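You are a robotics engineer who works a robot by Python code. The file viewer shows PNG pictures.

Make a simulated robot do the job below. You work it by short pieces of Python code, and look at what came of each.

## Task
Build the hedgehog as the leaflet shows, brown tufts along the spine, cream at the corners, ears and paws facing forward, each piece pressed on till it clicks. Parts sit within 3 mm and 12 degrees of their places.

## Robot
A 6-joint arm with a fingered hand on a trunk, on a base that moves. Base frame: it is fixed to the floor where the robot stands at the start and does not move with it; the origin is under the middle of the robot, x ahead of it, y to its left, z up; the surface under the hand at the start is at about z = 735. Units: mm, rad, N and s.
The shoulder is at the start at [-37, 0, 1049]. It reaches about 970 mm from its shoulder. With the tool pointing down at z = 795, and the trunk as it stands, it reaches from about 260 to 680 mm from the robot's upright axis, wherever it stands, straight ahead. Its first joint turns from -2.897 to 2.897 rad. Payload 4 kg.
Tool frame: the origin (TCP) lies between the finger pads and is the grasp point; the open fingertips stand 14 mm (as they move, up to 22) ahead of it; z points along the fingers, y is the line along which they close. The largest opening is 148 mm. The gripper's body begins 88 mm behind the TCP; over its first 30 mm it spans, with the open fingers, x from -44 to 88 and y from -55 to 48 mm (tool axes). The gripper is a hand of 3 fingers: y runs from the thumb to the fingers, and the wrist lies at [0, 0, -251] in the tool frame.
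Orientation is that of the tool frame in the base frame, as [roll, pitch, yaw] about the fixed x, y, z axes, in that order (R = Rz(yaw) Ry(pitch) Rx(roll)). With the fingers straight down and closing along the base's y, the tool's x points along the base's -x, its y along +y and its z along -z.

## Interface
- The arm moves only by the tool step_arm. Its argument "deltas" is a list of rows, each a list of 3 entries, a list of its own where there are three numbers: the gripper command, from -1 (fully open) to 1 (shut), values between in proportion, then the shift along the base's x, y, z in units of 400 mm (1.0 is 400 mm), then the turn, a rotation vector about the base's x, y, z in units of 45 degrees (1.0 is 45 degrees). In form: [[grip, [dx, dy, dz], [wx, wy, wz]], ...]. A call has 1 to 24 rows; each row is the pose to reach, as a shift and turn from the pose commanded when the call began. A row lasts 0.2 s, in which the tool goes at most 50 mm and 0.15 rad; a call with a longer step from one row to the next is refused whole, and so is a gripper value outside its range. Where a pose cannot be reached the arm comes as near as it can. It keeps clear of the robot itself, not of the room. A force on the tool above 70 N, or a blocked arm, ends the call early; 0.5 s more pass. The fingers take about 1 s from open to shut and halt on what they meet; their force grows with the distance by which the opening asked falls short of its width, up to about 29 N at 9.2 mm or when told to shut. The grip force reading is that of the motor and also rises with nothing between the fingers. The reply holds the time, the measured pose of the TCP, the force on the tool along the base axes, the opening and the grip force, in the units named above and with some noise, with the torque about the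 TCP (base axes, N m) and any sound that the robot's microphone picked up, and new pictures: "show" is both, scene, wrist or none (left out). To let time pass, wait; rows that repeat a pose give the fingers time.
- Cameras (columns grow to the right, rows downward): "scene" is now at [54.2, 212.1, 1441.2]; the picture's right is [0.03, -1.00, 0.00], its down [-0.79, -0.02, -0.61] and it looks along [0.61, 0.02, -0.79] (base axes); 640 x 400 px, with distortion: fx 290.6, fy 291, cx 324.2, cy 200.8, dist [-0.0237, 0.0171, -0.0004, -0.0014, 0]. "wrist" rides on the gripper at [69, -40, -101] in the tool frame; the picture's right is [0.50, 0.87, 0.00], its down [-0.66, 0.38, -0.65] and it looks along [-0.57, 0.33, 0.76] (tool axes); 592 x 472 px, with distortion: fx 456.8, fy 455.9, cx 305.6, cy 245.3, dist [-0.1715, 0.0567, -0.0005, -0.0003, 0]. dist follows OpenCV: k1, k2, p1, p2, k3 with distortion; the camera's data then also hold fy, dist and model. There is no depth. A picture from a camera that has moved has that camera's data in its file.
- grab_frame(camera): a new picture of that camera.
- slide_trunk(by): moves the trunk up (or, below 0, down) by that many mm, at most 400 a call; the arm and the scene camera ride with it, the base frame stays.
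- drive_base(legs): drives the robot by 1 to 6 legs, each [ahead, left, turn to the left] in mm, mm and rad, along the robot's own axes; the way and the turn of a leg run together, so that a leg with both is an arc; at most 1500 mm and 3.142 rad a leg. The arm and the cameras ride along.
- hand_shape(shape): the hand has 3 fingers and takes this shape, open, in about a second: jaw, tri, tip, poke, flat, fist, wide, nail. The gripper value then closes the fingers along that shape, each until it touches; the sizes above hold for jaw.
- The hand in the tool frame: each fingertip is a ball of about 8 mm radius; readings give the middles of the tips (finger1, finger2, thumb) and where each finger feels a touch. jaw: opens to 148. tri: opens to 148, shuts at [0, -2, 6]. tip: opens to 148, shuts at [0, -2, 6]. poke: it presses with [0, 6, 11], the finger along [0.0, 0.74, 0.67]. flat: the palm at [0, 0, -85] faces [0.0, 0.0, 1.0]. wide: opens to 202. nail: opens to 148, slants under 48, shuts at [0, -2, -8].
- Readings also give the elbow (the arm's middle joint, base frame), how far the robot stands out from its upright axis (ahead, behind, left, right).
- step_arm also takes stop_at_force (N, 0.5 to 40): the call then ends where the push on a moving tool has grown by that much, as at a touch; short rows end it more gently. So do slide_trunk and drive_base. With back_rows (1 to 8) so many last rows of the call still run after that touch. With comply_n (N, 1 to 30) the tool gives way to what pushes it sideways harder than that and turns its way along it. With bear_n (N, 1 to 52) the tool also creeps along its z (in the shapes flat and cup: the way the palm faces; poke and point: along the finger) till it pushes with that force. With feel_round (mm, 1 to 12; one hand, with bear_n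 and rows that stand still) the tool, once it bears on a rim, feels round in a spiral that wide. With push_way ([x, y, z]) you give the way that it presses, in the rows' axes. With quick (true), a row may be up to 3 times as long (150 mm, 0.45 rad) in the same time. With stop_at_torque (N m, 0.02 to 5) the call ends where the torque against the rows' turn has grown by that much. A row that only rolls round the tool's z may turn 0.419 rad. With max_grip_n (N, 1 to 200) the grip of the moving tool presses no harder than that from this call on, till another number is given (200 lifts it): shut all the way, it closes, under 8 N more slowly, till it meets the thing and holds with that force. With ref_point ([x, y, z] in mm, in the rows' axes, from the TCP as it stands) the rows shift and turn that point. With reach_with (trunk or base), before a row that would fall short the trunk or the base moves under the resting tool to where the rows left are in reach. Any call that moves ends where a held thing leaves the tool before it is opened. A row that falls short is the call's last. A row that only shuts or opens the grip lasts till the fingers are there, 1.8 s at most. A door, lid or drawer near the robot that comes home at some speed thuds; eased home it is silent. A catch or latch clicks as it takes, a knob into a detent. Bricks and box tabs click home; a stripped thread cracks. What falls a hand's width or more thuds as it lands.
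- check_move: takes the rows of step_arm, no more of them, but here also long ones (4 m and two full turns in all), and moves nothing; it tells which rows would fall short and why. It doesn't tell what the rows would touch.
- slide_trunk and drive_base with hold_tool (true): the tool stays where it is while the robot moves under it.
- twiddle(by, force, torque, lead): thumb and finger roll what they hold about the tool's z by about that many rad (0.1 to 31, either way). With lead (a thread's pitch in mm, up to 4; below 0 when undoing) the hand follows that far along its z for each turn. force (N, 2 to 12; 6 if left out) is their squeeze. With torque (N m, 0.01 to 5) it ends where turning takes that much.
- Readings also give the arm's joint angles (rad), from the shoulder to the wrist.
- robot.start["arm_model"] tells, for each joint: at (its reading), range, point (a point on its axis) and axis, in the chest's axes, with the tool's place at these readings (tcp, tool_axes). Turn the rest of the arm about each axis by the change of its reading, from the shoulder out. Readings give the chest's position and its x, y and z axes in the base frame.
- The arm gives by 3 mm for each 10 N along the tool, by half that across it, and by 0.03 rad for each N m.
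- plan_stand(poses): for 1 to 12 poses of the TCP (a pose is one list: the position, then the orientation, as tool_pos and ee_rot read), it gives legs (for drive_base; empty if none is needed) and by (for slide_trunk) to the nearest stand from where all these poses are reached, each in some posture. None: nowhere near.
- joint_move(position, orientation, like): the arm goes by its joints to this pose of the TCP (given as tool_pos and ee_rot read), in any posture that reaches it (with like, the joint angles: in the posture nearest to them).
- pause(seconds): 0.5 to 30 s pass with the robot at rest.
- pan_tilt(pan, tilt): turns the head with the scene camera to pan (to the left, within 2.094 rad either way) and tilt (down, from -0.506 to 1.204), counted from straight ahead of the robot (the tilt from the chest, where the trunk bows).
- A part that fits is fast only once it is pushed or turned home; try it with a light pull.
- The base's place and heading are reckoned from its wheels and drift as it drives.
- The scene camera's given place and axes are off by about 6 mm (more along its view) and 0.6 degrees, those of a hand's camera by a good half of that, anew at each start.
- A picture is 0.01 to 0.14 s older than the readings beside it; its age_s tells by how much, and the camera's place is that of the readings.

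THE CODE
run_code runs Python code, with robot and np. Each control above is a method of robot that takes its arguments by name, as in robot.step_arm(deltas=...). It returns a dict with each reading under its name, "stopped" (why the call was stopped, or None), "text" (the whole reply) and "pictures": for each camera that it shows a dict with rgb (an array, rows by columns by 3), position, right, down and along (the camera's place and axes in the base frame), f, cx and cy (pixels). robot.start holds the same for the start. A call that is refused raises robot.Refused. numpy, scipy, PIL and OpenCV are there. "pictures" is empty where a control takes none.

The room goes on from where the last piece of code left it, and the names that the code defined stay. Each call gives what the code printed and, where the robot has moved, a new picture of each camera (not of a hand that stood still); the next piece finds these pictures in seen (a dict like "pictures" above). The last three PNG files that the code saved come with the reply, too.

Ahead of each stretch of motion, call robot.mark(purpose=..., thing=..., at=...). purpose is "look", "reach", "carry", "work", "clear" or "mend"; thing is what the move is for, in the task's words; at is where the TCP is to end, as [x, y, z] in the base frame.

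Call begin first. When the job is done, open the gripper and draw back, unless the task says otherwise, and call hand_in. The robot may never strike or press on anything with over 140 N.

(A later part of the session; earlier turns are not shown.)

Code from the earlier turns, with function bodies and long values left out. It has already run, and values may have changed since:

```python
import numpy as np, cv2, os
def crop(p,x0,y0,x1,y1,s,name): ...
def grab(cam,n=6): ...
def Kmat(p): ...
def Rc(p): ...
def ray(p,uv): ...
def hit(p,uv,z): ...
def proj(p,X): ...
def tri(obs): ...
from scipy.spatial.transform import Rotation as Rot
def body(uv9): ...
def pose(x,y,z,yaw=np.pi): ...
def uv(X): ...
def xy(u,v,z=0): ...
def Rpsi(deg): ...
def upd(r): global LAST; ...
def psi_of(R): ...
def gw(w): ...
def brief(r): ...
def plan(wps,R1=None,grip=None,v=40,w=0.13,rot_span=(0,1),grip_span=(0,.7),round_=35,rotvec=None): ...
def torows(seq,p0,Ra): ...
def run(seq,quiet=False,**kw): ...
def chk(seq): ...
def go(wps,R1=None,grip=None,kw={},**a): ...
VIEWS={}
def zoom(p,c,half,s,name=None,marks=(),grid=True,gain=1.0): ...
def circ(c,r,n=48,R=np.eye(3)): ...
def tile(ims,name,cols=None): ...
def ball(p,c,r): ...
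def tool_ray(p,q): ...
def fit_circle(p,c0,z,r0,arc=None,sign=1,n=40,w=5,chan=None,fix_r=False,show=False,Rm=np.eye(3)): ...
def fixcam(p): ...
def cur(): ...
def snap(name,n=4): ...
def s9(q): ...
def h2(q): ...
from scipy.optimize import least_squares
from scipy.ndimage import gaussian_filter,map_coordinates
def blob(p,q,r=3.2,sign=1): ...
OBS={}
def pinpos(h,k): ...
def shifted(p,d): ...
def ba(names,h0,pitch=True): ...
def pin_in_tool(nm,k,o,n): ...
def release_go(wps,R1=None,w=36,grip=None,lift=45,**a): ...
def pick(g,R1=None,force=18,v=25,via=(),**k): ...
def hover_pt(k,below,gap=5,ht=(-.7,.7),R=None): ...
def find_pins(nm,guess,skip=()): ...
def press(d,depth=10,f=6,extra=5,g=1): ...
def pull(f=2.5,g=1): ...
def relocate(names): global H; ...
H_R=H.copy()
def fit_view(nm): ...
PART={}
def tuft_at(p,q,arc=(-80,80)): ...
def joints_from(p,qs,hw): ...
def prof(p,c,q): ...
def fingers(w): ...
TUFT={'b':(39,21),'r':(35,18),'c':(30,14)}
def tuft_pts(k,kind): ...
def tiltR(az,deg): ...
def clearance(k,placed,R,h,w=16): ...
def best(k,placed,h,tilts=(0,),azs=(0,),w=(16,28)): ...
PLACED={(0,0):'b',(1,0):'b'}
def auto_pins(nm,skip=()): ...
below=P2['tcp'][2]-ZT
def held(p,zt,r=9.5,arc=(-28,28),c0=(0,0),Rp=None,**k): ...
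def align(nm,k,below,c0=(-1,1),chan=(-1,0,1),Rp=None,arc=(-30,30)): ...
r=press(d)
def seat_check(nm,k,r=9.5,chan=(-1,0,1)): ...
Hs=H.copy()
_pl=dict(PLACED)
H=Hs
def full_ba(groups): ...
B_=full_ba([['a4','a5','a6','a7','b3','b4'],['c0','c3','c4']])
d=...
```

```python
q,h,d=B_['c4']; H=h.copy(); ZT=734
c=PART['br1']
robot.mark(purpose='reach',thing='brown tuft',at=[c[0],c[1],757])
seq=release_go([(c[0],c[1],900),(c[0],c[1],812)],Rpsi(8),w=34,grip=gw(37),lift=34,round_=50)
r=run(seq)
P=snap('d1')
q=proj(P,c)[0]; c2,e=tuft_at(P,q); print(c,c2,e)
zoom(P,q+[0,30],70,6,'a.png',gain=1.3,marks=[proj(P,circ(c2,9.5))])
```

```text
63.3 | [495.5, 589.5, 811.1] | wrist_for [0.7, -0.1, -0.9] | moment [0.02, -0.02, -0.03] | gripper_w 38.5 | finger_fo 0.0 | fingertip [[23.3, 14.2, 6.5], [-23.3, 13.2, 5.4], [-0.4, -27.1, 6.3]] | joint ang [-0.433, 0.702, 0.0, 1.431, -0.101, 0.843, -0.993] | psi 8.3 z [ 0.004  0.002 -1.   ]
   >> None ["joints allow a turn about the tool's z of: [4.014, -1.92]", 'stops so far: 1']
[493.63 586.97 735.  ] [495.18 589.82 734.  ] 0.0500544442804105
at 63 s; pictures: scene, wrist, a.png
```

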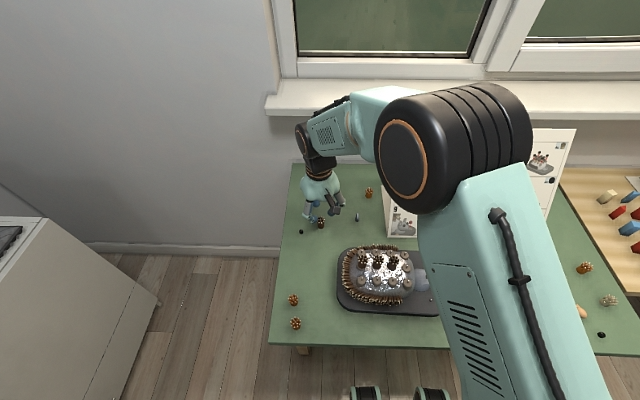

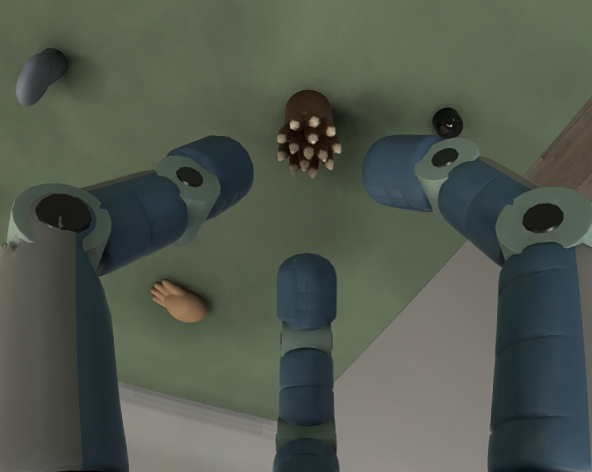

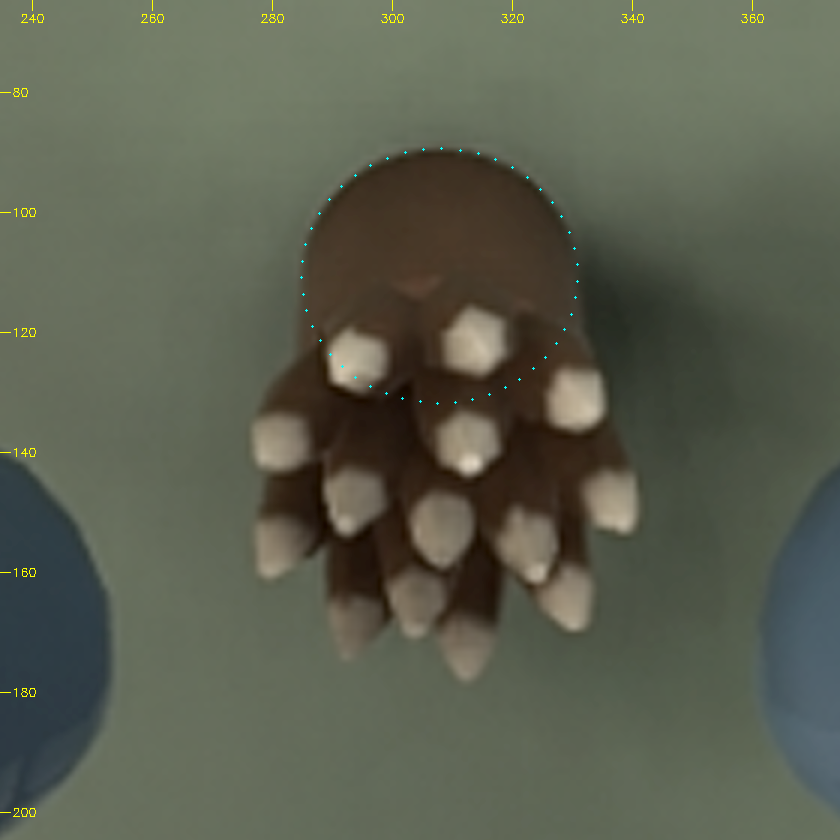

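```python
r=pick(np.array([c2[0],c2[1],ZT+22.5]),Rpsi(8))
P2=snap('d2'); below=P2['tcp'][2]-ZT; hh=held(P2,below,chan=(-1,0,1)); print(below,hh)
if r['gripper_width']>13 and len(r.get('touch',[]))==3:
    t=hover_pt((3,0),below,ht=(-1.6,1.1))
    robot.mark(purpose='carry',thing='brown tuft',at=list(t-[0,0,15]))
    p0,_=cur()
    r=go([[p0[0],p0[1],850],[440,490,912],[t[0],t[1],912],t],Rpsi(8),None,v=44,round_=45)
    Q=snap('d3'); auto_pins('d3',[(3,0)]); d=align('d3',(3,0),below)
```

```text
65.9 | [495.1, 588.4, 756.7] | wrist_for [0.4, 0.2, -0.8] | moment [0.02, 0.0, 0.04] | gripper_w 14.8 | finger_fo 18.4 | fingertip [[13.5, 7.7, 4.8], [-13.3, 7.2, 5.3], [1.0, -13.2, 4.6]] | joint ang [-0.426, 0.792, 0.0, 1.433, -0.108, 0.752, -0.977] | psi 7.7 z [ 0.003  0.002 -1.   ]
   >> None ['mean force: [0.04, -0.09, 0.09]', 'touch: [[9.0, 6.0, 4.9], [-8.1, 4.6, 4.3], [-0.4, -7.5, 5.0]]', "joints allow a turn about the tool's z of: [3.84, -1.92]", 'stops so far: 1']
22.904039695611914 (array([-1.32,  2.12, 22.9 ]), array([495.99, 590.34, 734.01]), np.float64(0.26048283787397647))
68.8 | [380.9, 353.5, 857.1] | wrist_for [0.6, 0.7, -0.5] | moment [0.01, -0.06, 0.02] | gripper_w 14.8 | finger_fo 18.1 | fingertip [[13.5, 7.7, 4.8], [-13.3, 7.2, 5.3], [1.0, -13.2, 4.6]] | joint ang [-0.117, 0.187, 0.0, 2.238, -0.042, 0.539, -1.328] | psi 7.7 z [-0.002 -0.002 -1.   ]
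   >> None ['touch: [[8.2, 5.8, 5.2], [-9.1, 5.5, 4.3], [0.0, -8.0, 5.6]]', "joints allow a turn about the tool's z of: [4.363, -1.571]", 'stops so far: 1']
pins [(0, -1)]
view off [-0.73  0.37  0.08] [0.   0.   0.02] res px 0.004788379420460842
held [-1.37  2.5  22.9 ] e 0.21 offset [ 0.74 -0.96 -5.89]
at 69 s; pictures: scene, wrist, a.png
```

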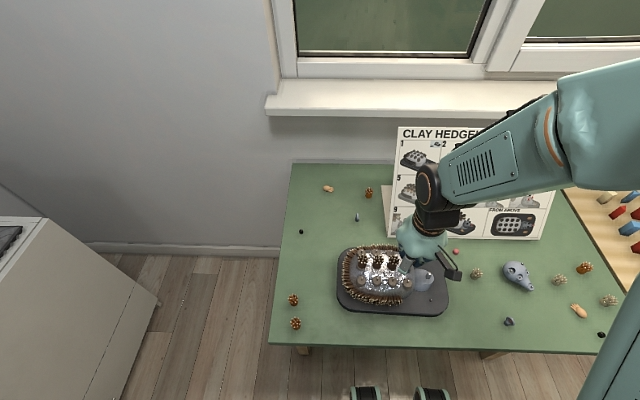

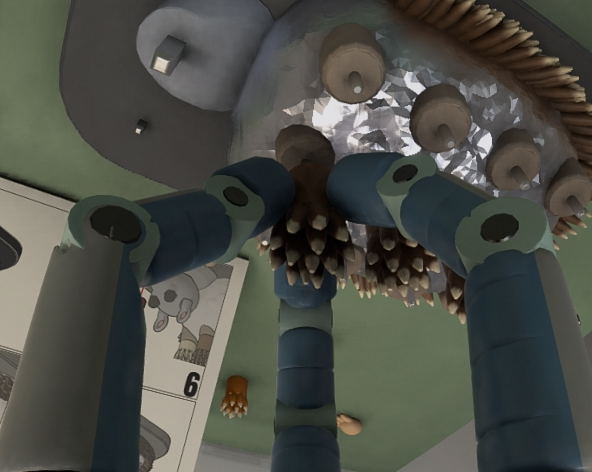

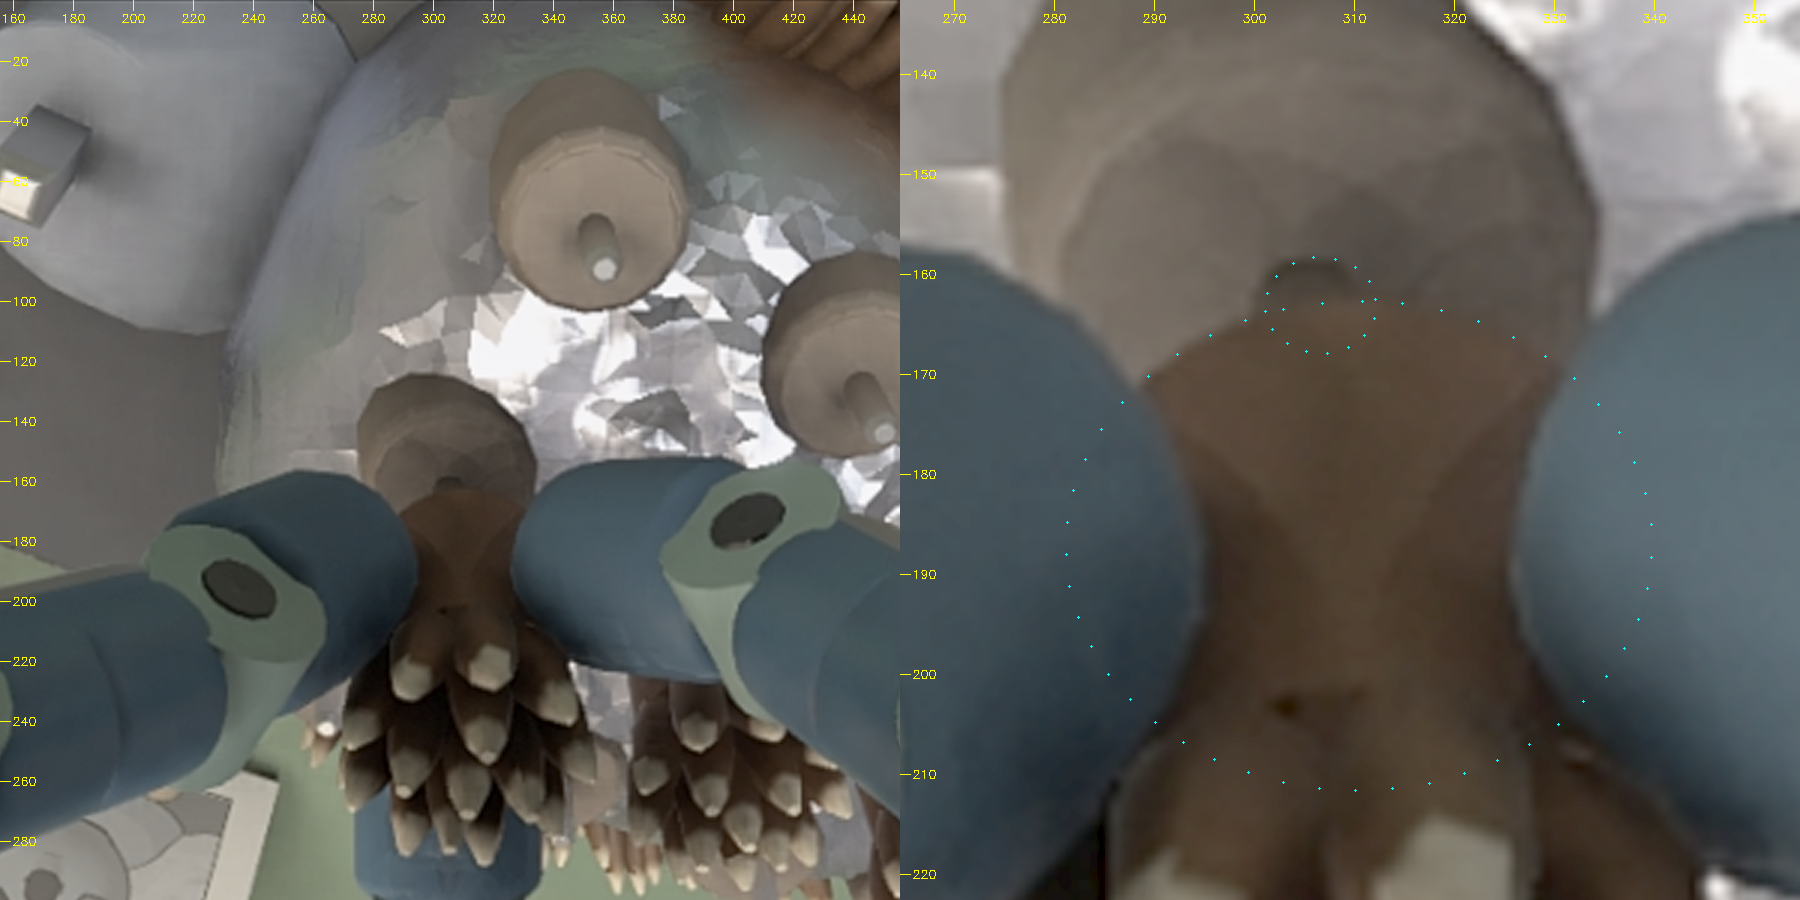

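```python
OBS['d3'].update({k:blob(Q,q,3.3) for k,q in {(3,-1):(357,89),(2,-1):(450,143.5),(1,-1):(522,186),(3,1):(264.5,243)}.items()})
d=align('d3',(3,0),below+.6)
robot.mark(purpose='work',thing='brown tuft',at=[382,353,842])
r=press(d,f=8,extra=6)
if 'snap' in r['text']: pull(); PLACED[(3,0)]='b'
Q2=snap('d4')
```

```text
view off [-0.98  0.53 -0.87] [ 0.27  0.08 -0.16] res px 0.7780278683301276
held [-1.69  2.66 23.5 ] e 0.25 offset [ 0.73 -1.45 -4.34]
71.1 | [381.5, 352.7, 841.3] | wrist_for [-0.1, -0.4, 1.8] | moment [0.0, 0.01, 0.0] | gripper_w 16.3 | finger_fo 17.8 | fingertip [[13.5, 7.7, 4.8], [-13.3, 7.2, 5.3], [1.0, -13.2, 4.6]] | joint ang [-0.112, 0.222, 0.0, 2.244, -0.044, 0.497, -1.33] | psi 7.7 z [ 0.    -0.003 -1.   ]
   >> stopped in row 9: the force on the tool changed by as much as was asked; the commanded pose now lies on the row's line, as far along as the tool got ['touch: [[8.5, 5.1, 4.5], [-7.8, 5.1, 5.0], [-0.5, -7.9, 4.3]]', "joints allow a turn about the tool's z of: [4.363, -1.571]", 'heard: snap', 'stops so far: 1', "stopped in row 9: the force on the tool changed by as much as was asked; the commanded pose now lies on the row's line, as far along as the tool got"]
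sank past pin top 11.358032306670793
pull: stopped in row 3: the force on the tool changed by as much a rose 0.2 [0.1, 0.0, -0.1] []
at 72 s; pictures: scene, wrist, a.png
```

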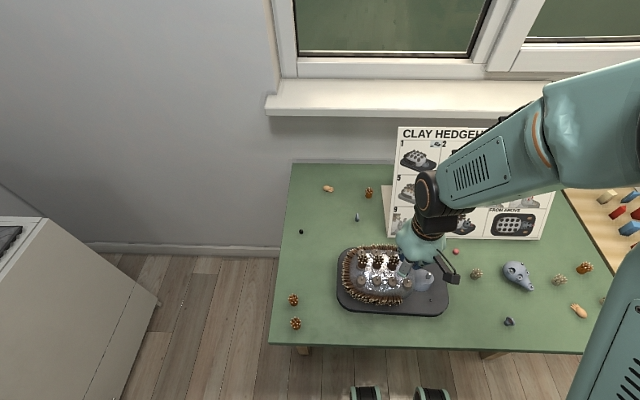

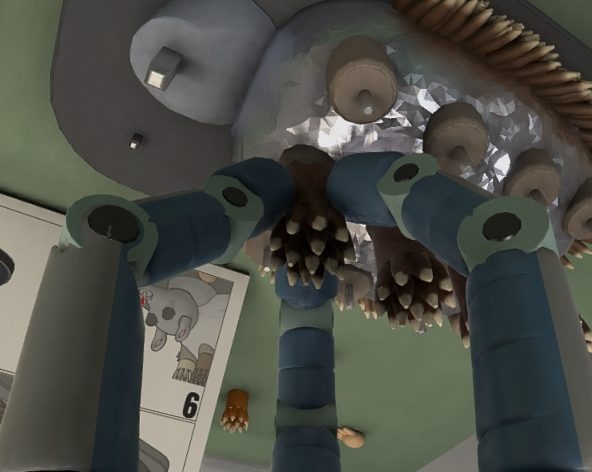

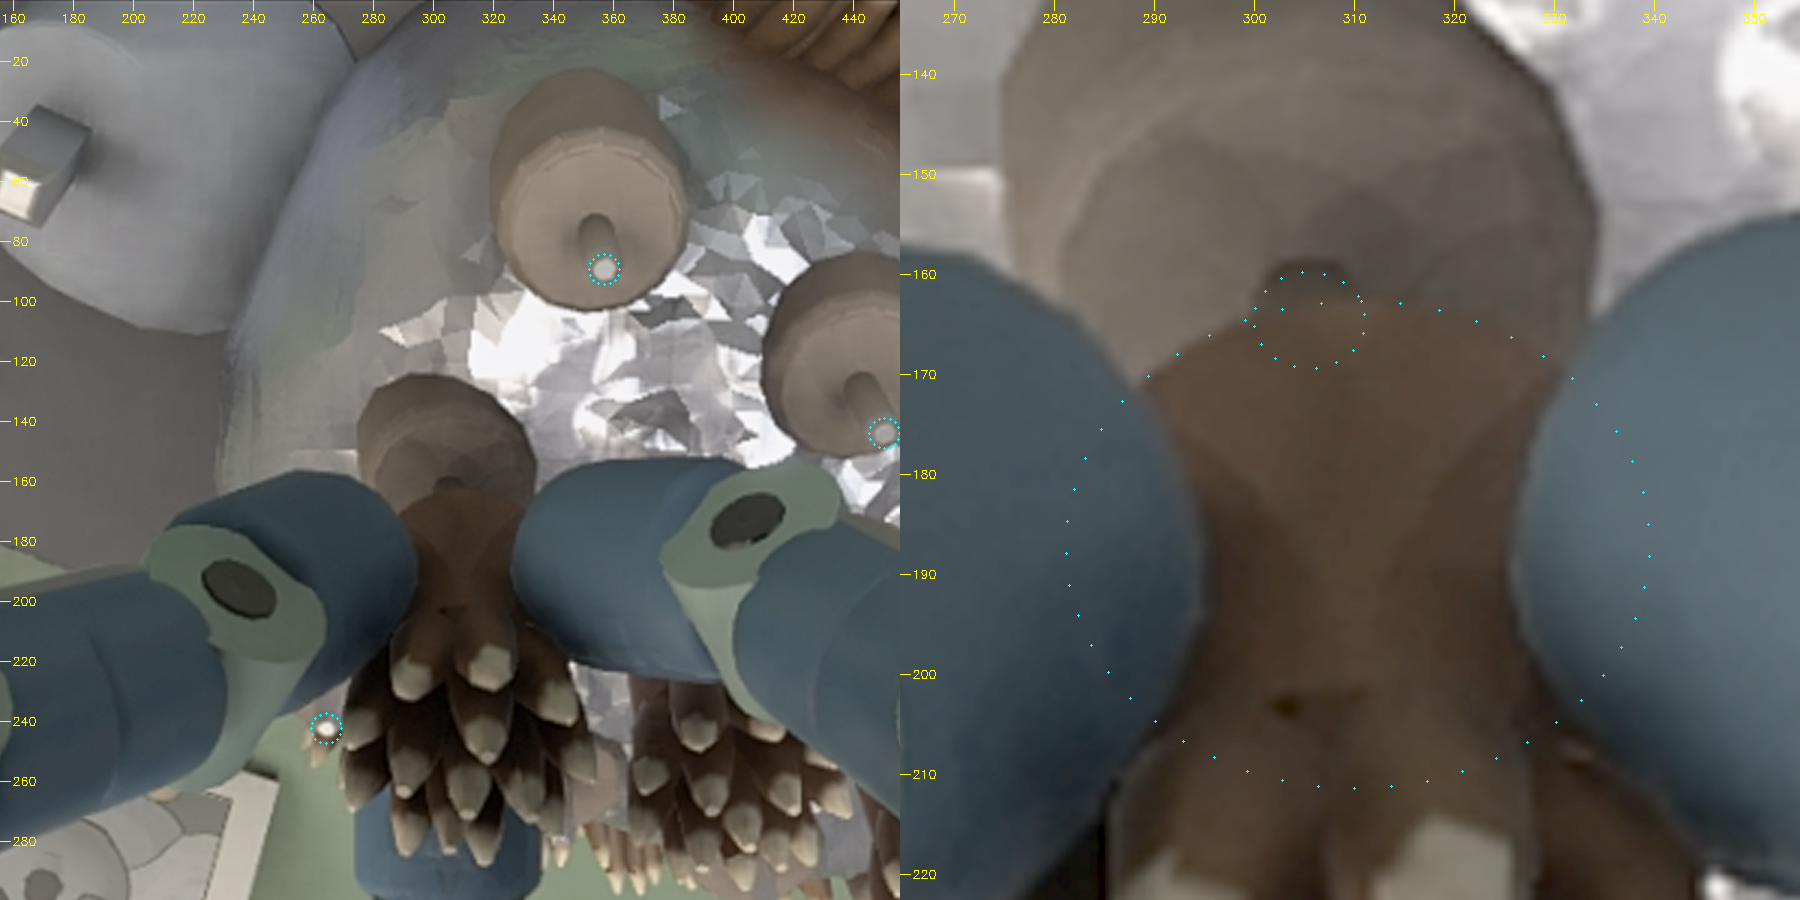

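```python
def RA(lean,tilt=15): return tiltR(lean,tilt)@Rpsi(lean-90)   # thumb on the side away from the lean
pl=dict(PLACED)
for k,kind,h,leans in[((2,1),'r',13.5,range(39,76,6)),((1,1),'r',13.5,range(39,76,6)),((2,-1),'r',13.5,range(127,164,6)),((1,-1),'r',13.5,range(127,164,6)),((0,1),'c',12,range(39,76,6)),((0,-1),'c',12,range(127,164,6)),((3,1),'c',12,range(-53,-16,6)),((3,-1),'c',12,range(217,254,6))]:
    print(k,[(l,[round(float(min(clearance(k,pl,RA(l,t),h,w) for w in(16,28))),1) for t in(15,18)]) for l in leans]); pl[k]=kind
def reach(p,R):
    p0,Ra=cur(); rv=Rot.from_matrix(R@Ra.T).as_rotvec()
    seq=[(1,p0+(np.array(p)-p0)*t,Rot.from_rotvec(rv*t).as_matrix()@Ra) for t in np.linspace(.1,1,10)]
    return robot.check_move(deltas=torows(seq,p0,Ra))['text'].split('\n')[0]
print(reach([269,594,753],RA(55))); print(reach([218,571,753],RA(145))); print(reach([633,474,753],RA(85,17)))
print(reach(pinpos(H,(2,1))+[0,0,10],RA(55))); print(reach(pinpos(H,(2,-1))+[0,0,10],RA(145)))
```

```text
(2, 1) [(39, [-3.3, -2.4]), (45, [-0.9, -1.6]), (51, [0.2, -0.4]), (57, [2.2, 1.7]), (63, [2.4, 3.3]), (69, [-1.9, -0.9]), (75, [-6.1, -5.4])]
(1, 1) [(39, [-3.3, -2.4]), (45, [-0.9, -0.3]), (51, [1.7, 1.9]), (57, [2.7, 3.1]), (63, [0.5, 0.9]), (69, [-2.0, -1.5]), (75, [-6.2, -5.9])]
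(2, -1) [(127, [-5.3, -4.5]), (133, [-1.2, -0.3]), (139, [3.1, 3.7]), (145, [1.8, 1.2]), (151, [-0.1, -0.7]), (157, [-1.3, -1.7]), (163, [-3.8, -2.9])]
(1, -1) [(127, [-5.4, -5.2]), (133, [-1.3, -0.8]), (139, [1.0, 1.4]), (145, [2.7, 3.6]), (151, [1.2, 1.4]), (157, [-1.3, -0.9]), (163, [-3.8, -2.9])]
(0, 1) [(39, [-4.0, -3.0]), (45, [-1.4, -0.9]), (51, [0.9, 1.5]), (57, [0.5, 2.5]), (63, [0.4, 0.7]), (69, [-2.2, -1.6]), (75, [-4.6, -3.6])]
(0, -1) [(127, [-4.1, -3.1]), (133, [-1.7, -1.1]), (139, [0.8, 1.2]), (145, [0.5, 2.5]), (151, [0.7, 1.0]), (157, [-1.9, -1.3]), (163, [-4.4, -3.5])]
(3, 1) [(-53, [-4.1, -3.1]), (-47, [-1.7, -1.1]), (-41, [0.8, 1.2]), (-35, [0.5, 2.5]), (-29, [0.7, 1.0]), (-23, [-1.9, -1.3]), (-17, [-4.4, -3.5])]
(3, -1) [(217, [-4.8, -3.6]), (223, [-2.3, -1.6]), (229, [0.3, 0.7]), (235, [0.5, 2.5]), (241, [0.9, 1.5]), (247, [-1.3, -0.9]), (253, [-3.8, -3.0])]
every row is in reach
every row is in reach
every row is in reach
every row is in reach
every row is in reach
at 72 s; pictures: scene, wrist
```

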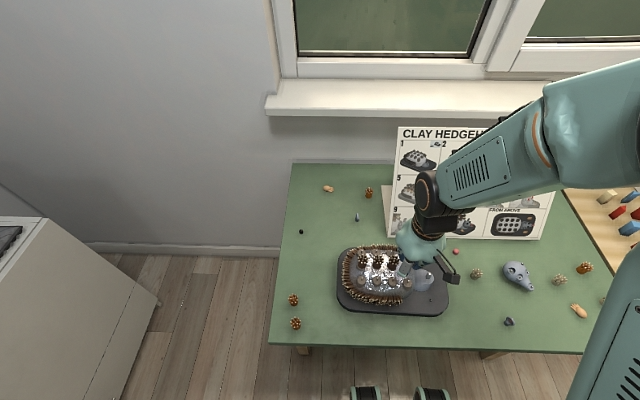

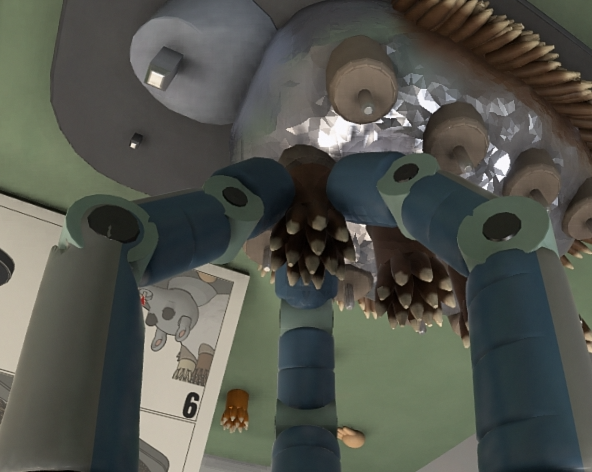

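```python
def tcp_for(c,h,R): return np.array(c,float)+[0,0,h]-R@np.array([0,0,6.])
c=PART['or1'].copy(); c[2]=ZT; Rg=RA(58); g=tcp_for(c,13.5,Rg)
robot.mark(purpose='reach',thing='rust tuft',at=list(g))
seq=release_go([(g[0],g[1],895),g+[0,0,52]],Rg,w=32,grip=gw(37),lift=34,round_=50,rot_span=(.22,.92))
r=run(seq)
P=snap('e1')
q=proj(P,c)[0]; c2,e=tuft_at(P,q,(-70,70)); print(c,c2,e)
zoom(P,q+[0,30],70,6,'a.png',gain=1.3,marks=[proj(P,circ(c2,9.5)),proj(P,circ(c2+[0,0,18],9.5)),proj(P,circ(c2+[0,0,35],.5,8))])
```

```text
76.0 | [270.1, 595.1, 806.8] | wrist_for [0.7, -0.1, 0.4] | moment [-0.01, 0.01, 0.0] | gripper_w 37.9 | finger_fo 0.0 | fingertip [[22.4, 13.0, 4.8], [-22.1, 13.0, 5.8], [0.2, -25.6, 5.1]] | joint ang [-0.761, 0.581, 0.0, 1.805, -0.157, 0.894, 0.096] | psi -31.9 z [-0.142 -0.216 -0.966]
   >> None ["joints allow a turn about the tool's z of: [2.793, -2.967]", 'stops so far: 1']
[269.42 593.79 734.  ] [268.16 593.17 734.  ] 0.09342893228207211
at 76 s; pictures: scene, wrist, a.png
```

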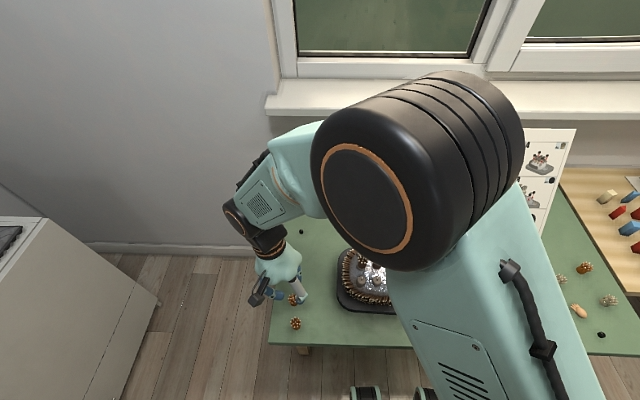

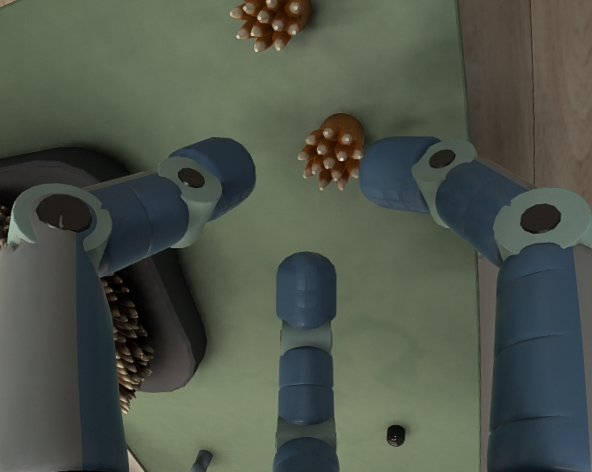

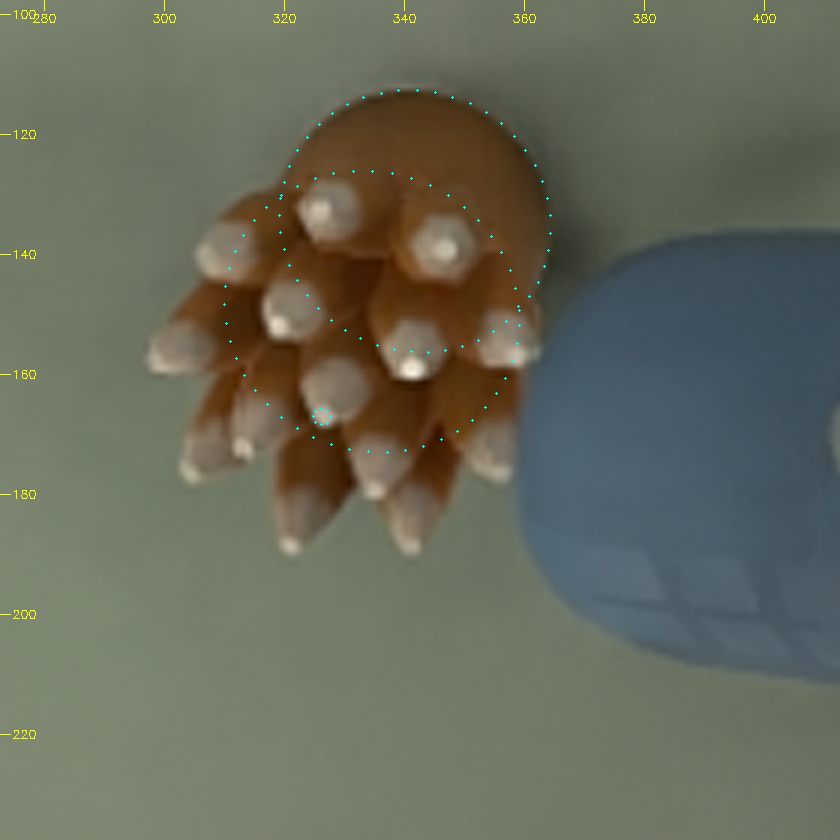

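```python
PART['or2'],e=tuft_at(P,(290,8),(60,130)); print(PART['or2'],e)
r=pick(tcp_for(c2,13,Rg),Rg)
P2=snap('e2')
def in_hand(p,c,Ht,chan=(-1,0,1),arc=(-25,35)):
    cc,rr,e=fit_circle(p,c,c[2],9.5,arc,fix_r=True,n=24,chan=chan,w=6)
    zoom(p,(308,205),70,7,'a.png',gain=1.7,marks=[proj(p,circ(cc,9.5)),proj(p,circ(cc+[0,0,Ht],.7,10))])
    print('foot',cc,'was',c,'e',round(e,2),'tip px',proj(p,cc+[0,0,Ht])[0],'in tool',p['Rt'].T@(cc-p['tcp']))
    return p['Rt'].T@(cc-p['tcp']),p['Rt'].T.copy()
foot,Rrel=in_hand(P2,c2,35)
```

```text
[218.22 570.78 734.  ] 1.6574464330232468
78.4 | [269.5, 596.2, 752.6] | wrist_for [-0.3, 0.5, 0.4] | moment [0.01, -0.03, 0.02] | gripper_w 13.3 | finger_fo 12.4 | fingertip [[13.8, 8.3, 6.4], [-13.1, 6.4, 5.6], [0.3, -12.4, 6.4]] | joint ang [-0.752, 0.689, 0.0, 1.799, -0.183, 0.785, 0.119] | psi -31.6 z [-0.132 -0.216 -0.968]
   >> None ['mean force: [-0.36, 0.09, 1.59]', 'touch: [[9.4, 6.0, 6.3], [-6.4, 4.4, 6.1], [1.0, -8.8, 5.2]]', "joints allow a turn about the tool's z of: [2.793, -3.142]", 'stops so far: 1']
foot [269.45 594.88 734.  ] was [268.16 593.17 734.  ] e 0.2 tip px [289.69 256.85] in tool [-0.18  4.19 18.5 ]
at 78 s; pictures: scene, wrist, a.png
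```

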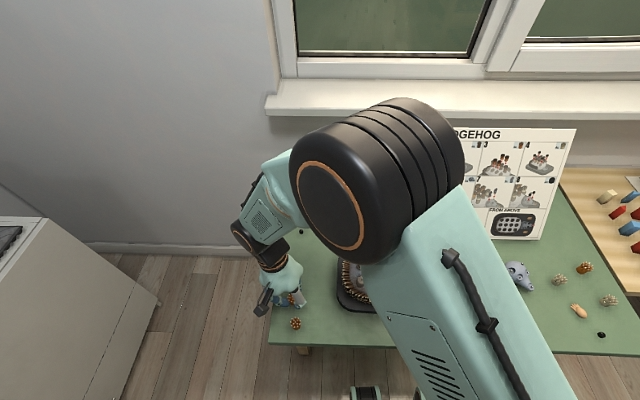

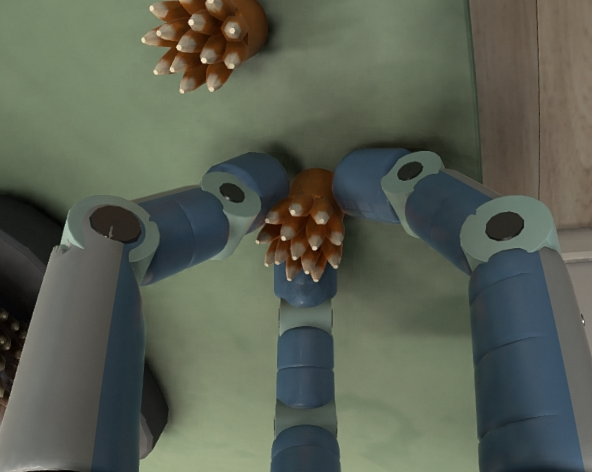

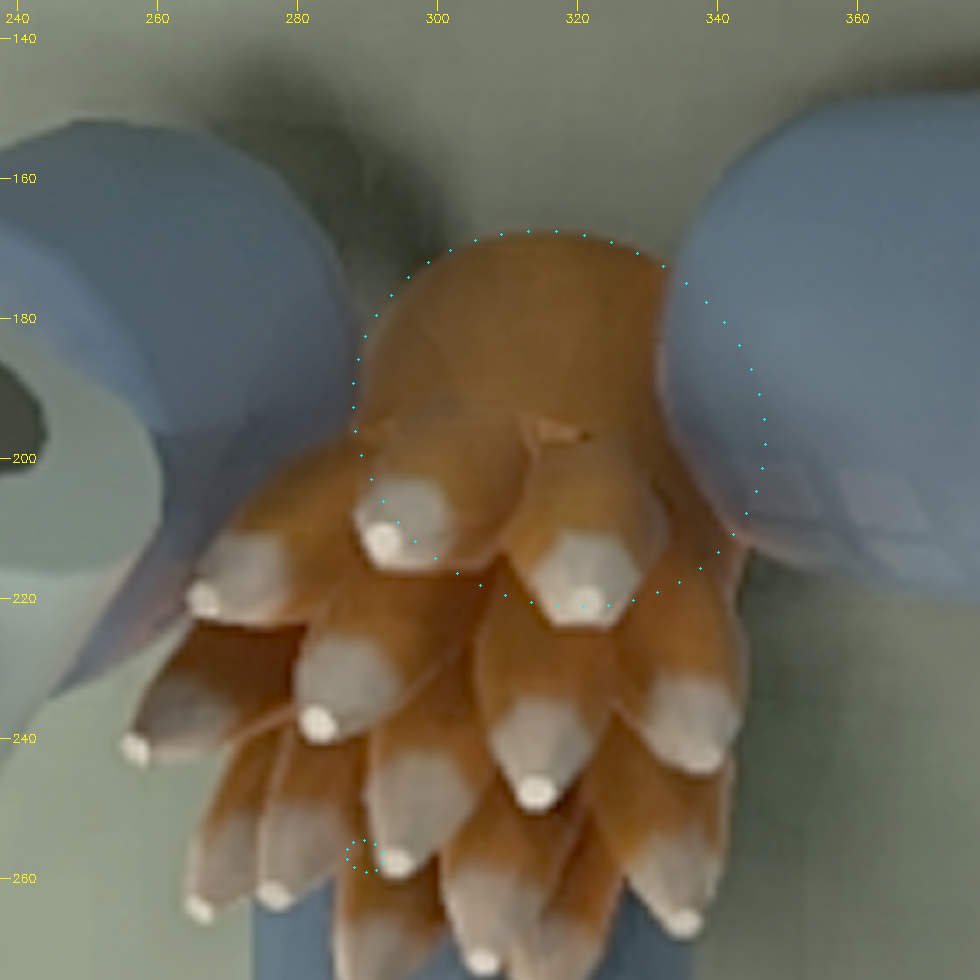

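```python
PART['or2'],e=tuft_at(P2,(240,22),(20,100)); print(PART['or2'],e)
def hover_t(k,R,foot,gap=5): return pinpos(H,k)+[0,0,gap]-R@foot
Rp=RA(60,14); t=hover_t((2,1),Rp,foot)
robot.mark(purpose='carry',thing='rust tuft',at=list(t-[0,0,15]))
p0,_=cur()
r=go([[p0[0],p0[1],850],[320,520,908],[t[0],t[1],908],t],Rp,None,v=44,round_=45,rot_span=(.2,.8))
Q=snap('e3')
def show_pred(p):
    zoom(p,(296,200),200,3,'b.png',gain=1.4,marks=[np.vstack([proj(p,circ(pinpos(H,(i,j))+[0,0,TUFT[PLACED[(i,j)]][0]-10 if (i,j) in PLACED else 0],1.5,12)) for i in range(4) for j in(-1,0,1)])])
show_pred(Q)
zoom(Q,(308,200),75,7,'a.png',gain=1.7)
```

```text
[216.3 572.9 734. ] 1.4361985979796228
81.3 | [408.7, 394.2, 852.7] | wrist_for [-0.9, -0.1, 0.2] | moment [-0.01, 0.03, -0.03] | gripper_w 12.9 | finger_fo 12.7 | fingertip [[13.8, 8.3, 6.4], [-11.9, 7.4, 6.3], [0.3, -12.4, 6.4]] | joint ang [-0.269, 0.38, 0.0, 1.934, -0.232, 0.88, -0.374] | psi -30.3 z [-0.119 -0.214 -0.969]
   >> None ['touch: [[10.2, 5.8, 5.5], [-7.9, 6.2, 6.2], [1.1, -7.5, 4.9]]', "joints allow a turn about the tool's z of: [3.316, -2.618]", 'stops so far: 1']
at 81 s; pictures: scene, wrist, b.png, a.png
```

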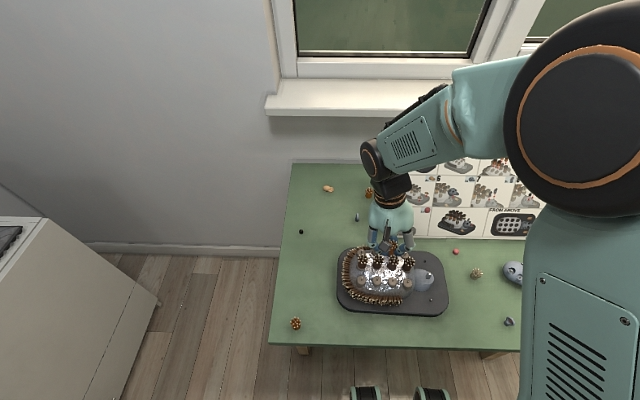

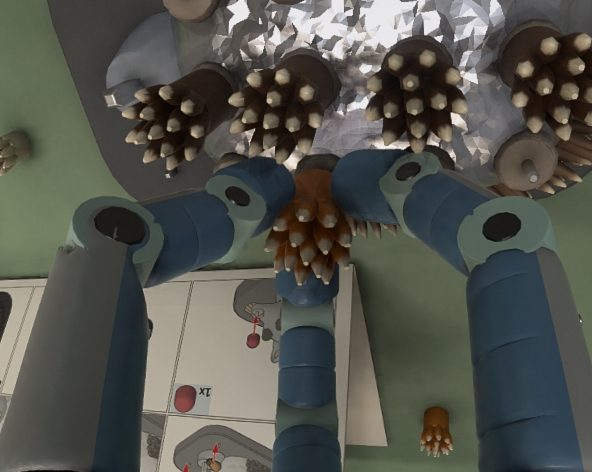

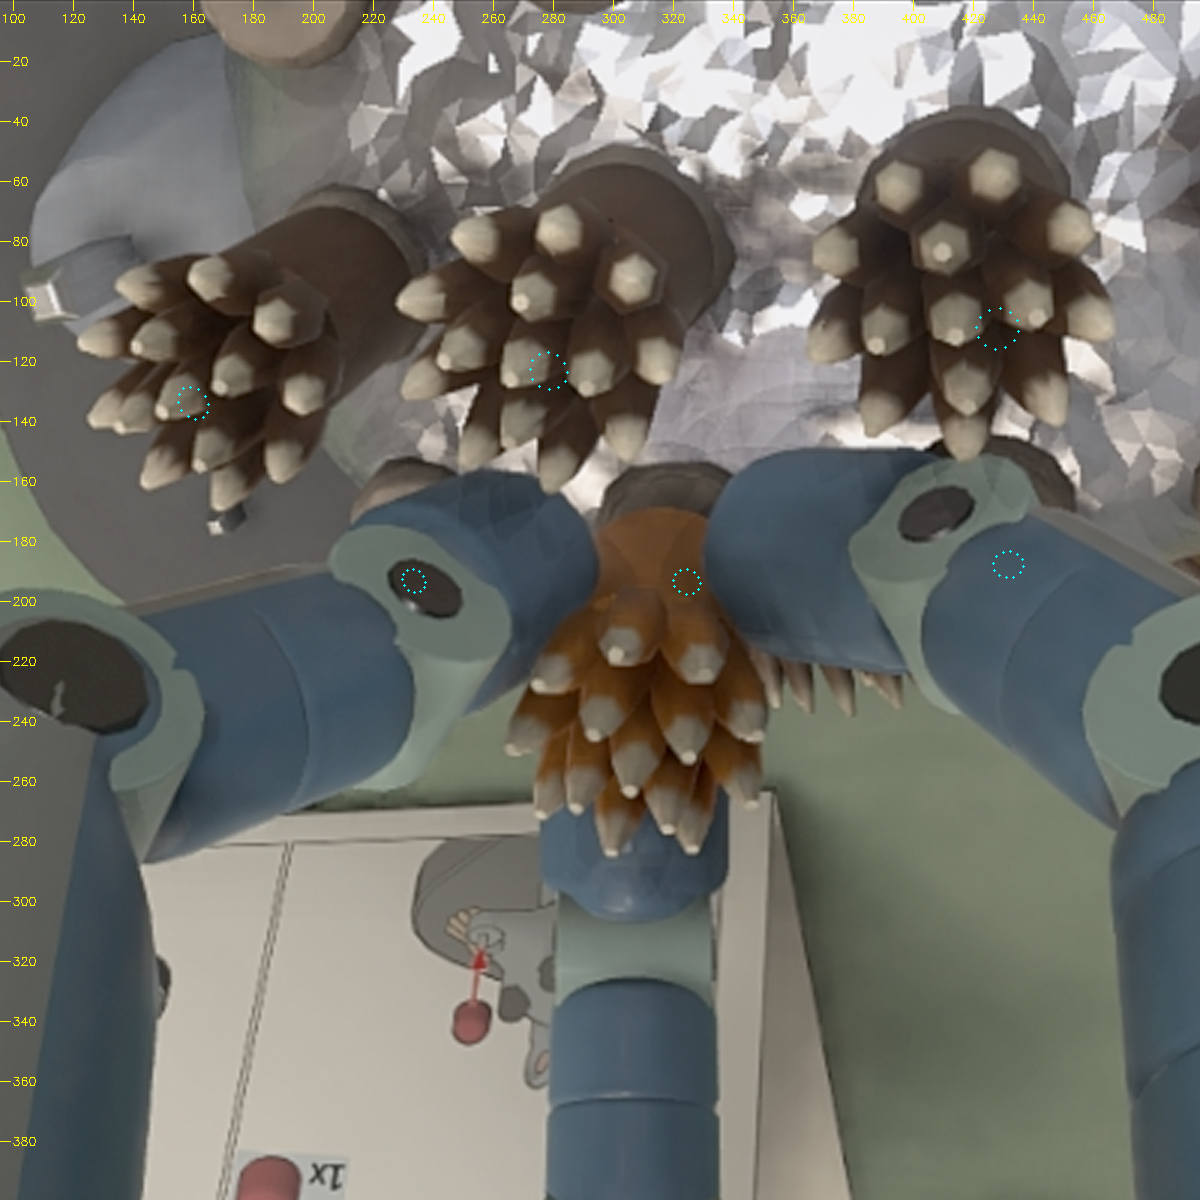

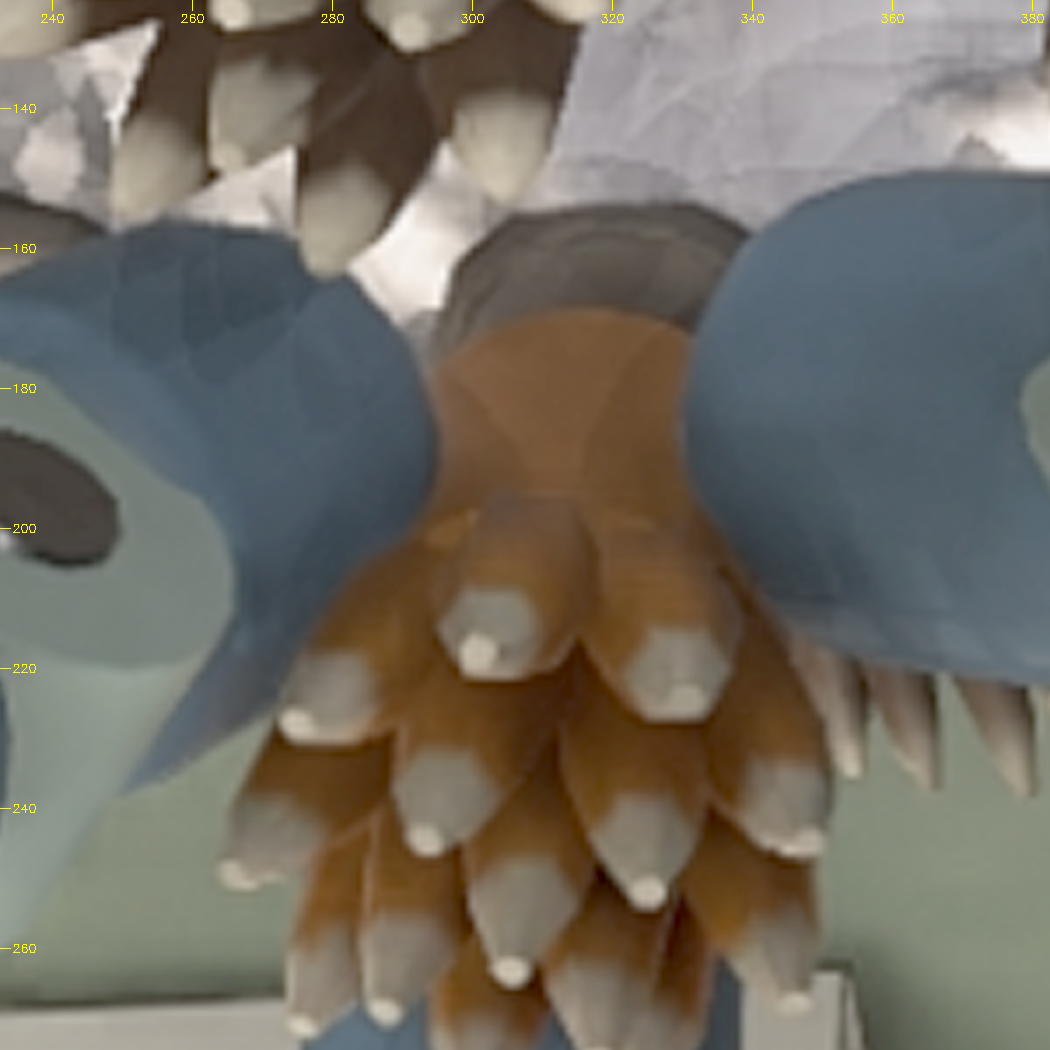

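```python
def edge_pts(p,c,r,Rm,arc,n=16,w=4,chan=None):
    im=gaussian_filter(p['rgb'].astype(float),(.6,.6,0)); dcam=Rm.T@(p['position']-c); a0=np.arctan2(dcam[1],dcam[0])
    t=a0+np.radians(np.linspace(*arc,n)); e=np.c_[np.cos(t),np.sin(t),0*t]@Rm.T
    q=proj(p,c+e*r); nq=proj(p,c+e*(r+.5))-q; tq=proj(p,c+e*r+.3*np.cross(Rm[:,2],e))-q
    nn=np.c_[tq[:,1],-tq[:,0]]; nn/=np.linalg.norm(nn,axis=1)[:,None]; nn*=np.sign((nn*nq).sum(1))[:,None]
    s=np.arange(-w,w+.01,.1); G=q[:,None]+s[None,:,None]*nn[:,None]
    V=np.stack([map_coordinates(im[...,k],[G[...,1],G[...,0]],order=3,mode='nearest') for k in range(3)],-1)
    D=np.gradient(V,axis=1); g=np.linalg.norm(D,axis=2) if chan is None else D@np.array(chan,float)
    return q+s[g.argmax(1)][:,None]*nn
def circ_res(p,E,c,r,Rm):
    """radial miss (mm) of edge pixels on the circle's plane"""
    D=np.array([ray(p,e) for e in E]) if not isinstance(E,tuple) else E[0]; n=Rm[:,2]
    t=((c-p['position'])@n)/(D@n); return np.linalg.norm(p['position']+t[:,None]*D-c,axis=1)-r
U1=np.array([(326,132.5),(346.7,139),(358.5,157),(356,176),(341,188.7),(321,188.5),(304.3,176.5),(299,157.5),(307.5,140.5),(319,152),(341.3,159),(335,179.5),(313,172.3),(326.5,167)])
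U3=np.array([(301,217.8),(330.5,224.2),(347.3,245),(346,267.5),(326.5,282.5),(299.5,283.5),(275.7,271),(266,249.3),(274.7,227.3),(293.7,244.5),(325,252),(318,275),(287.5,268.8),(305.6,263.3)])
def spikes(ro,ho,ri,hi,hc,a0,a1,sg=-1):
    to=a0+sg*np.arange(9)*2*np.pi/9; ti=a1+sg*np.arange(4)*np.pi/2
    return np.vstack([np.c_[ro*np.cos(to),ro*np.sin(to),ho+0*to],np.c_[ri*np.cos(ti),ri*np.sin(ti),hi+0*ti],[[0,0,hc]]])
P=VIEWS['e1']; cE1=np.array([268.16,593.17,734])
X0=hit(P,U1[0],765)-cE1; X1=hit(P,U1[9],767)-cE1
o=least_squares(lambda x:(proj(P,cE1+spikes(*x))-U1).ravel(),[11.3,31,6,33,35,np.arctan2(X0[1],X0[0]),np.arctan2(X1[1],X1[0])]); SP=o.x; print(SP,np.abs(o.fun).max(),np.std(o.fun))
MOD=spikes(*SP)
def held_pose(p,U,MOD,c0,R0_,idx=None,arc=(-25,30),chan=(-1,0,1)):
    c=c0.copy(); Rm=R0_.copy(); idx=np.arange(len(U)) if idx is None else idx
    for it in range(3):
        if it==0: cc,_,_=fit_circle(p,c,c[2],9.5,arc,fix_r=True,n=20,chan=chan,w=6,Rm=Rm); c=cc
        E=edge_pts(p,c,9.5,Rm,arc,chan=chan,w=2.5); Dn=(np.array([ray(p,e) for e in E]),)
        def res(x):
            Rn=Rot.from_rotvec(x[3:]).as_matrix()@Rm
            return np.r_[((proj(p,c+x[:3]+MOD[idx]@Rn.T)-U)/.6).ravel(),circ_res(p,Dn,c+x[:3],9.5,Rn)/.15]
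        o=least_squares(res,np.zeros(6),x_scale=[1,1,1,.03,.03,.03],loss='soft_l1'); c=c+o.x[:3]; Rm=Rot.from_rotvec(o.x[3:]).as_matrix()@Rm
    print('foot',c,'tool',p['Rt'].T@(c-p['tcp']),'axis',np.array2string(Rm[:,2],precision=3),'tilt',np.degrees(np.arccos(Rm[2,2])),'rms',np.std(o.fun))
    return c,Rm
hc,Rh=held_pose(Q,U3,MOD,Q['tcp']+Q['Rt']@foot,Q['Rt']@Rrel)
tile([zoom(Q,q,50,5,gain=1.7) for q in((205,85),(300,75),(420,60),(530,55),(528,170),(130,95))],'a.png',3)
```

```text
[11.04 30.38  5.81 33.78 34.86 -3.05 -2.62] 0.6405874367060278 0.17784921906173642
foot [409.01 393.36 833.3 ] tool [-0.47  4.31 18.66] axis [0.034 0.113 0.993] tilt 6.767736379054187 rms 1.1563869442899435
at 81 s; pictures: a.png
```

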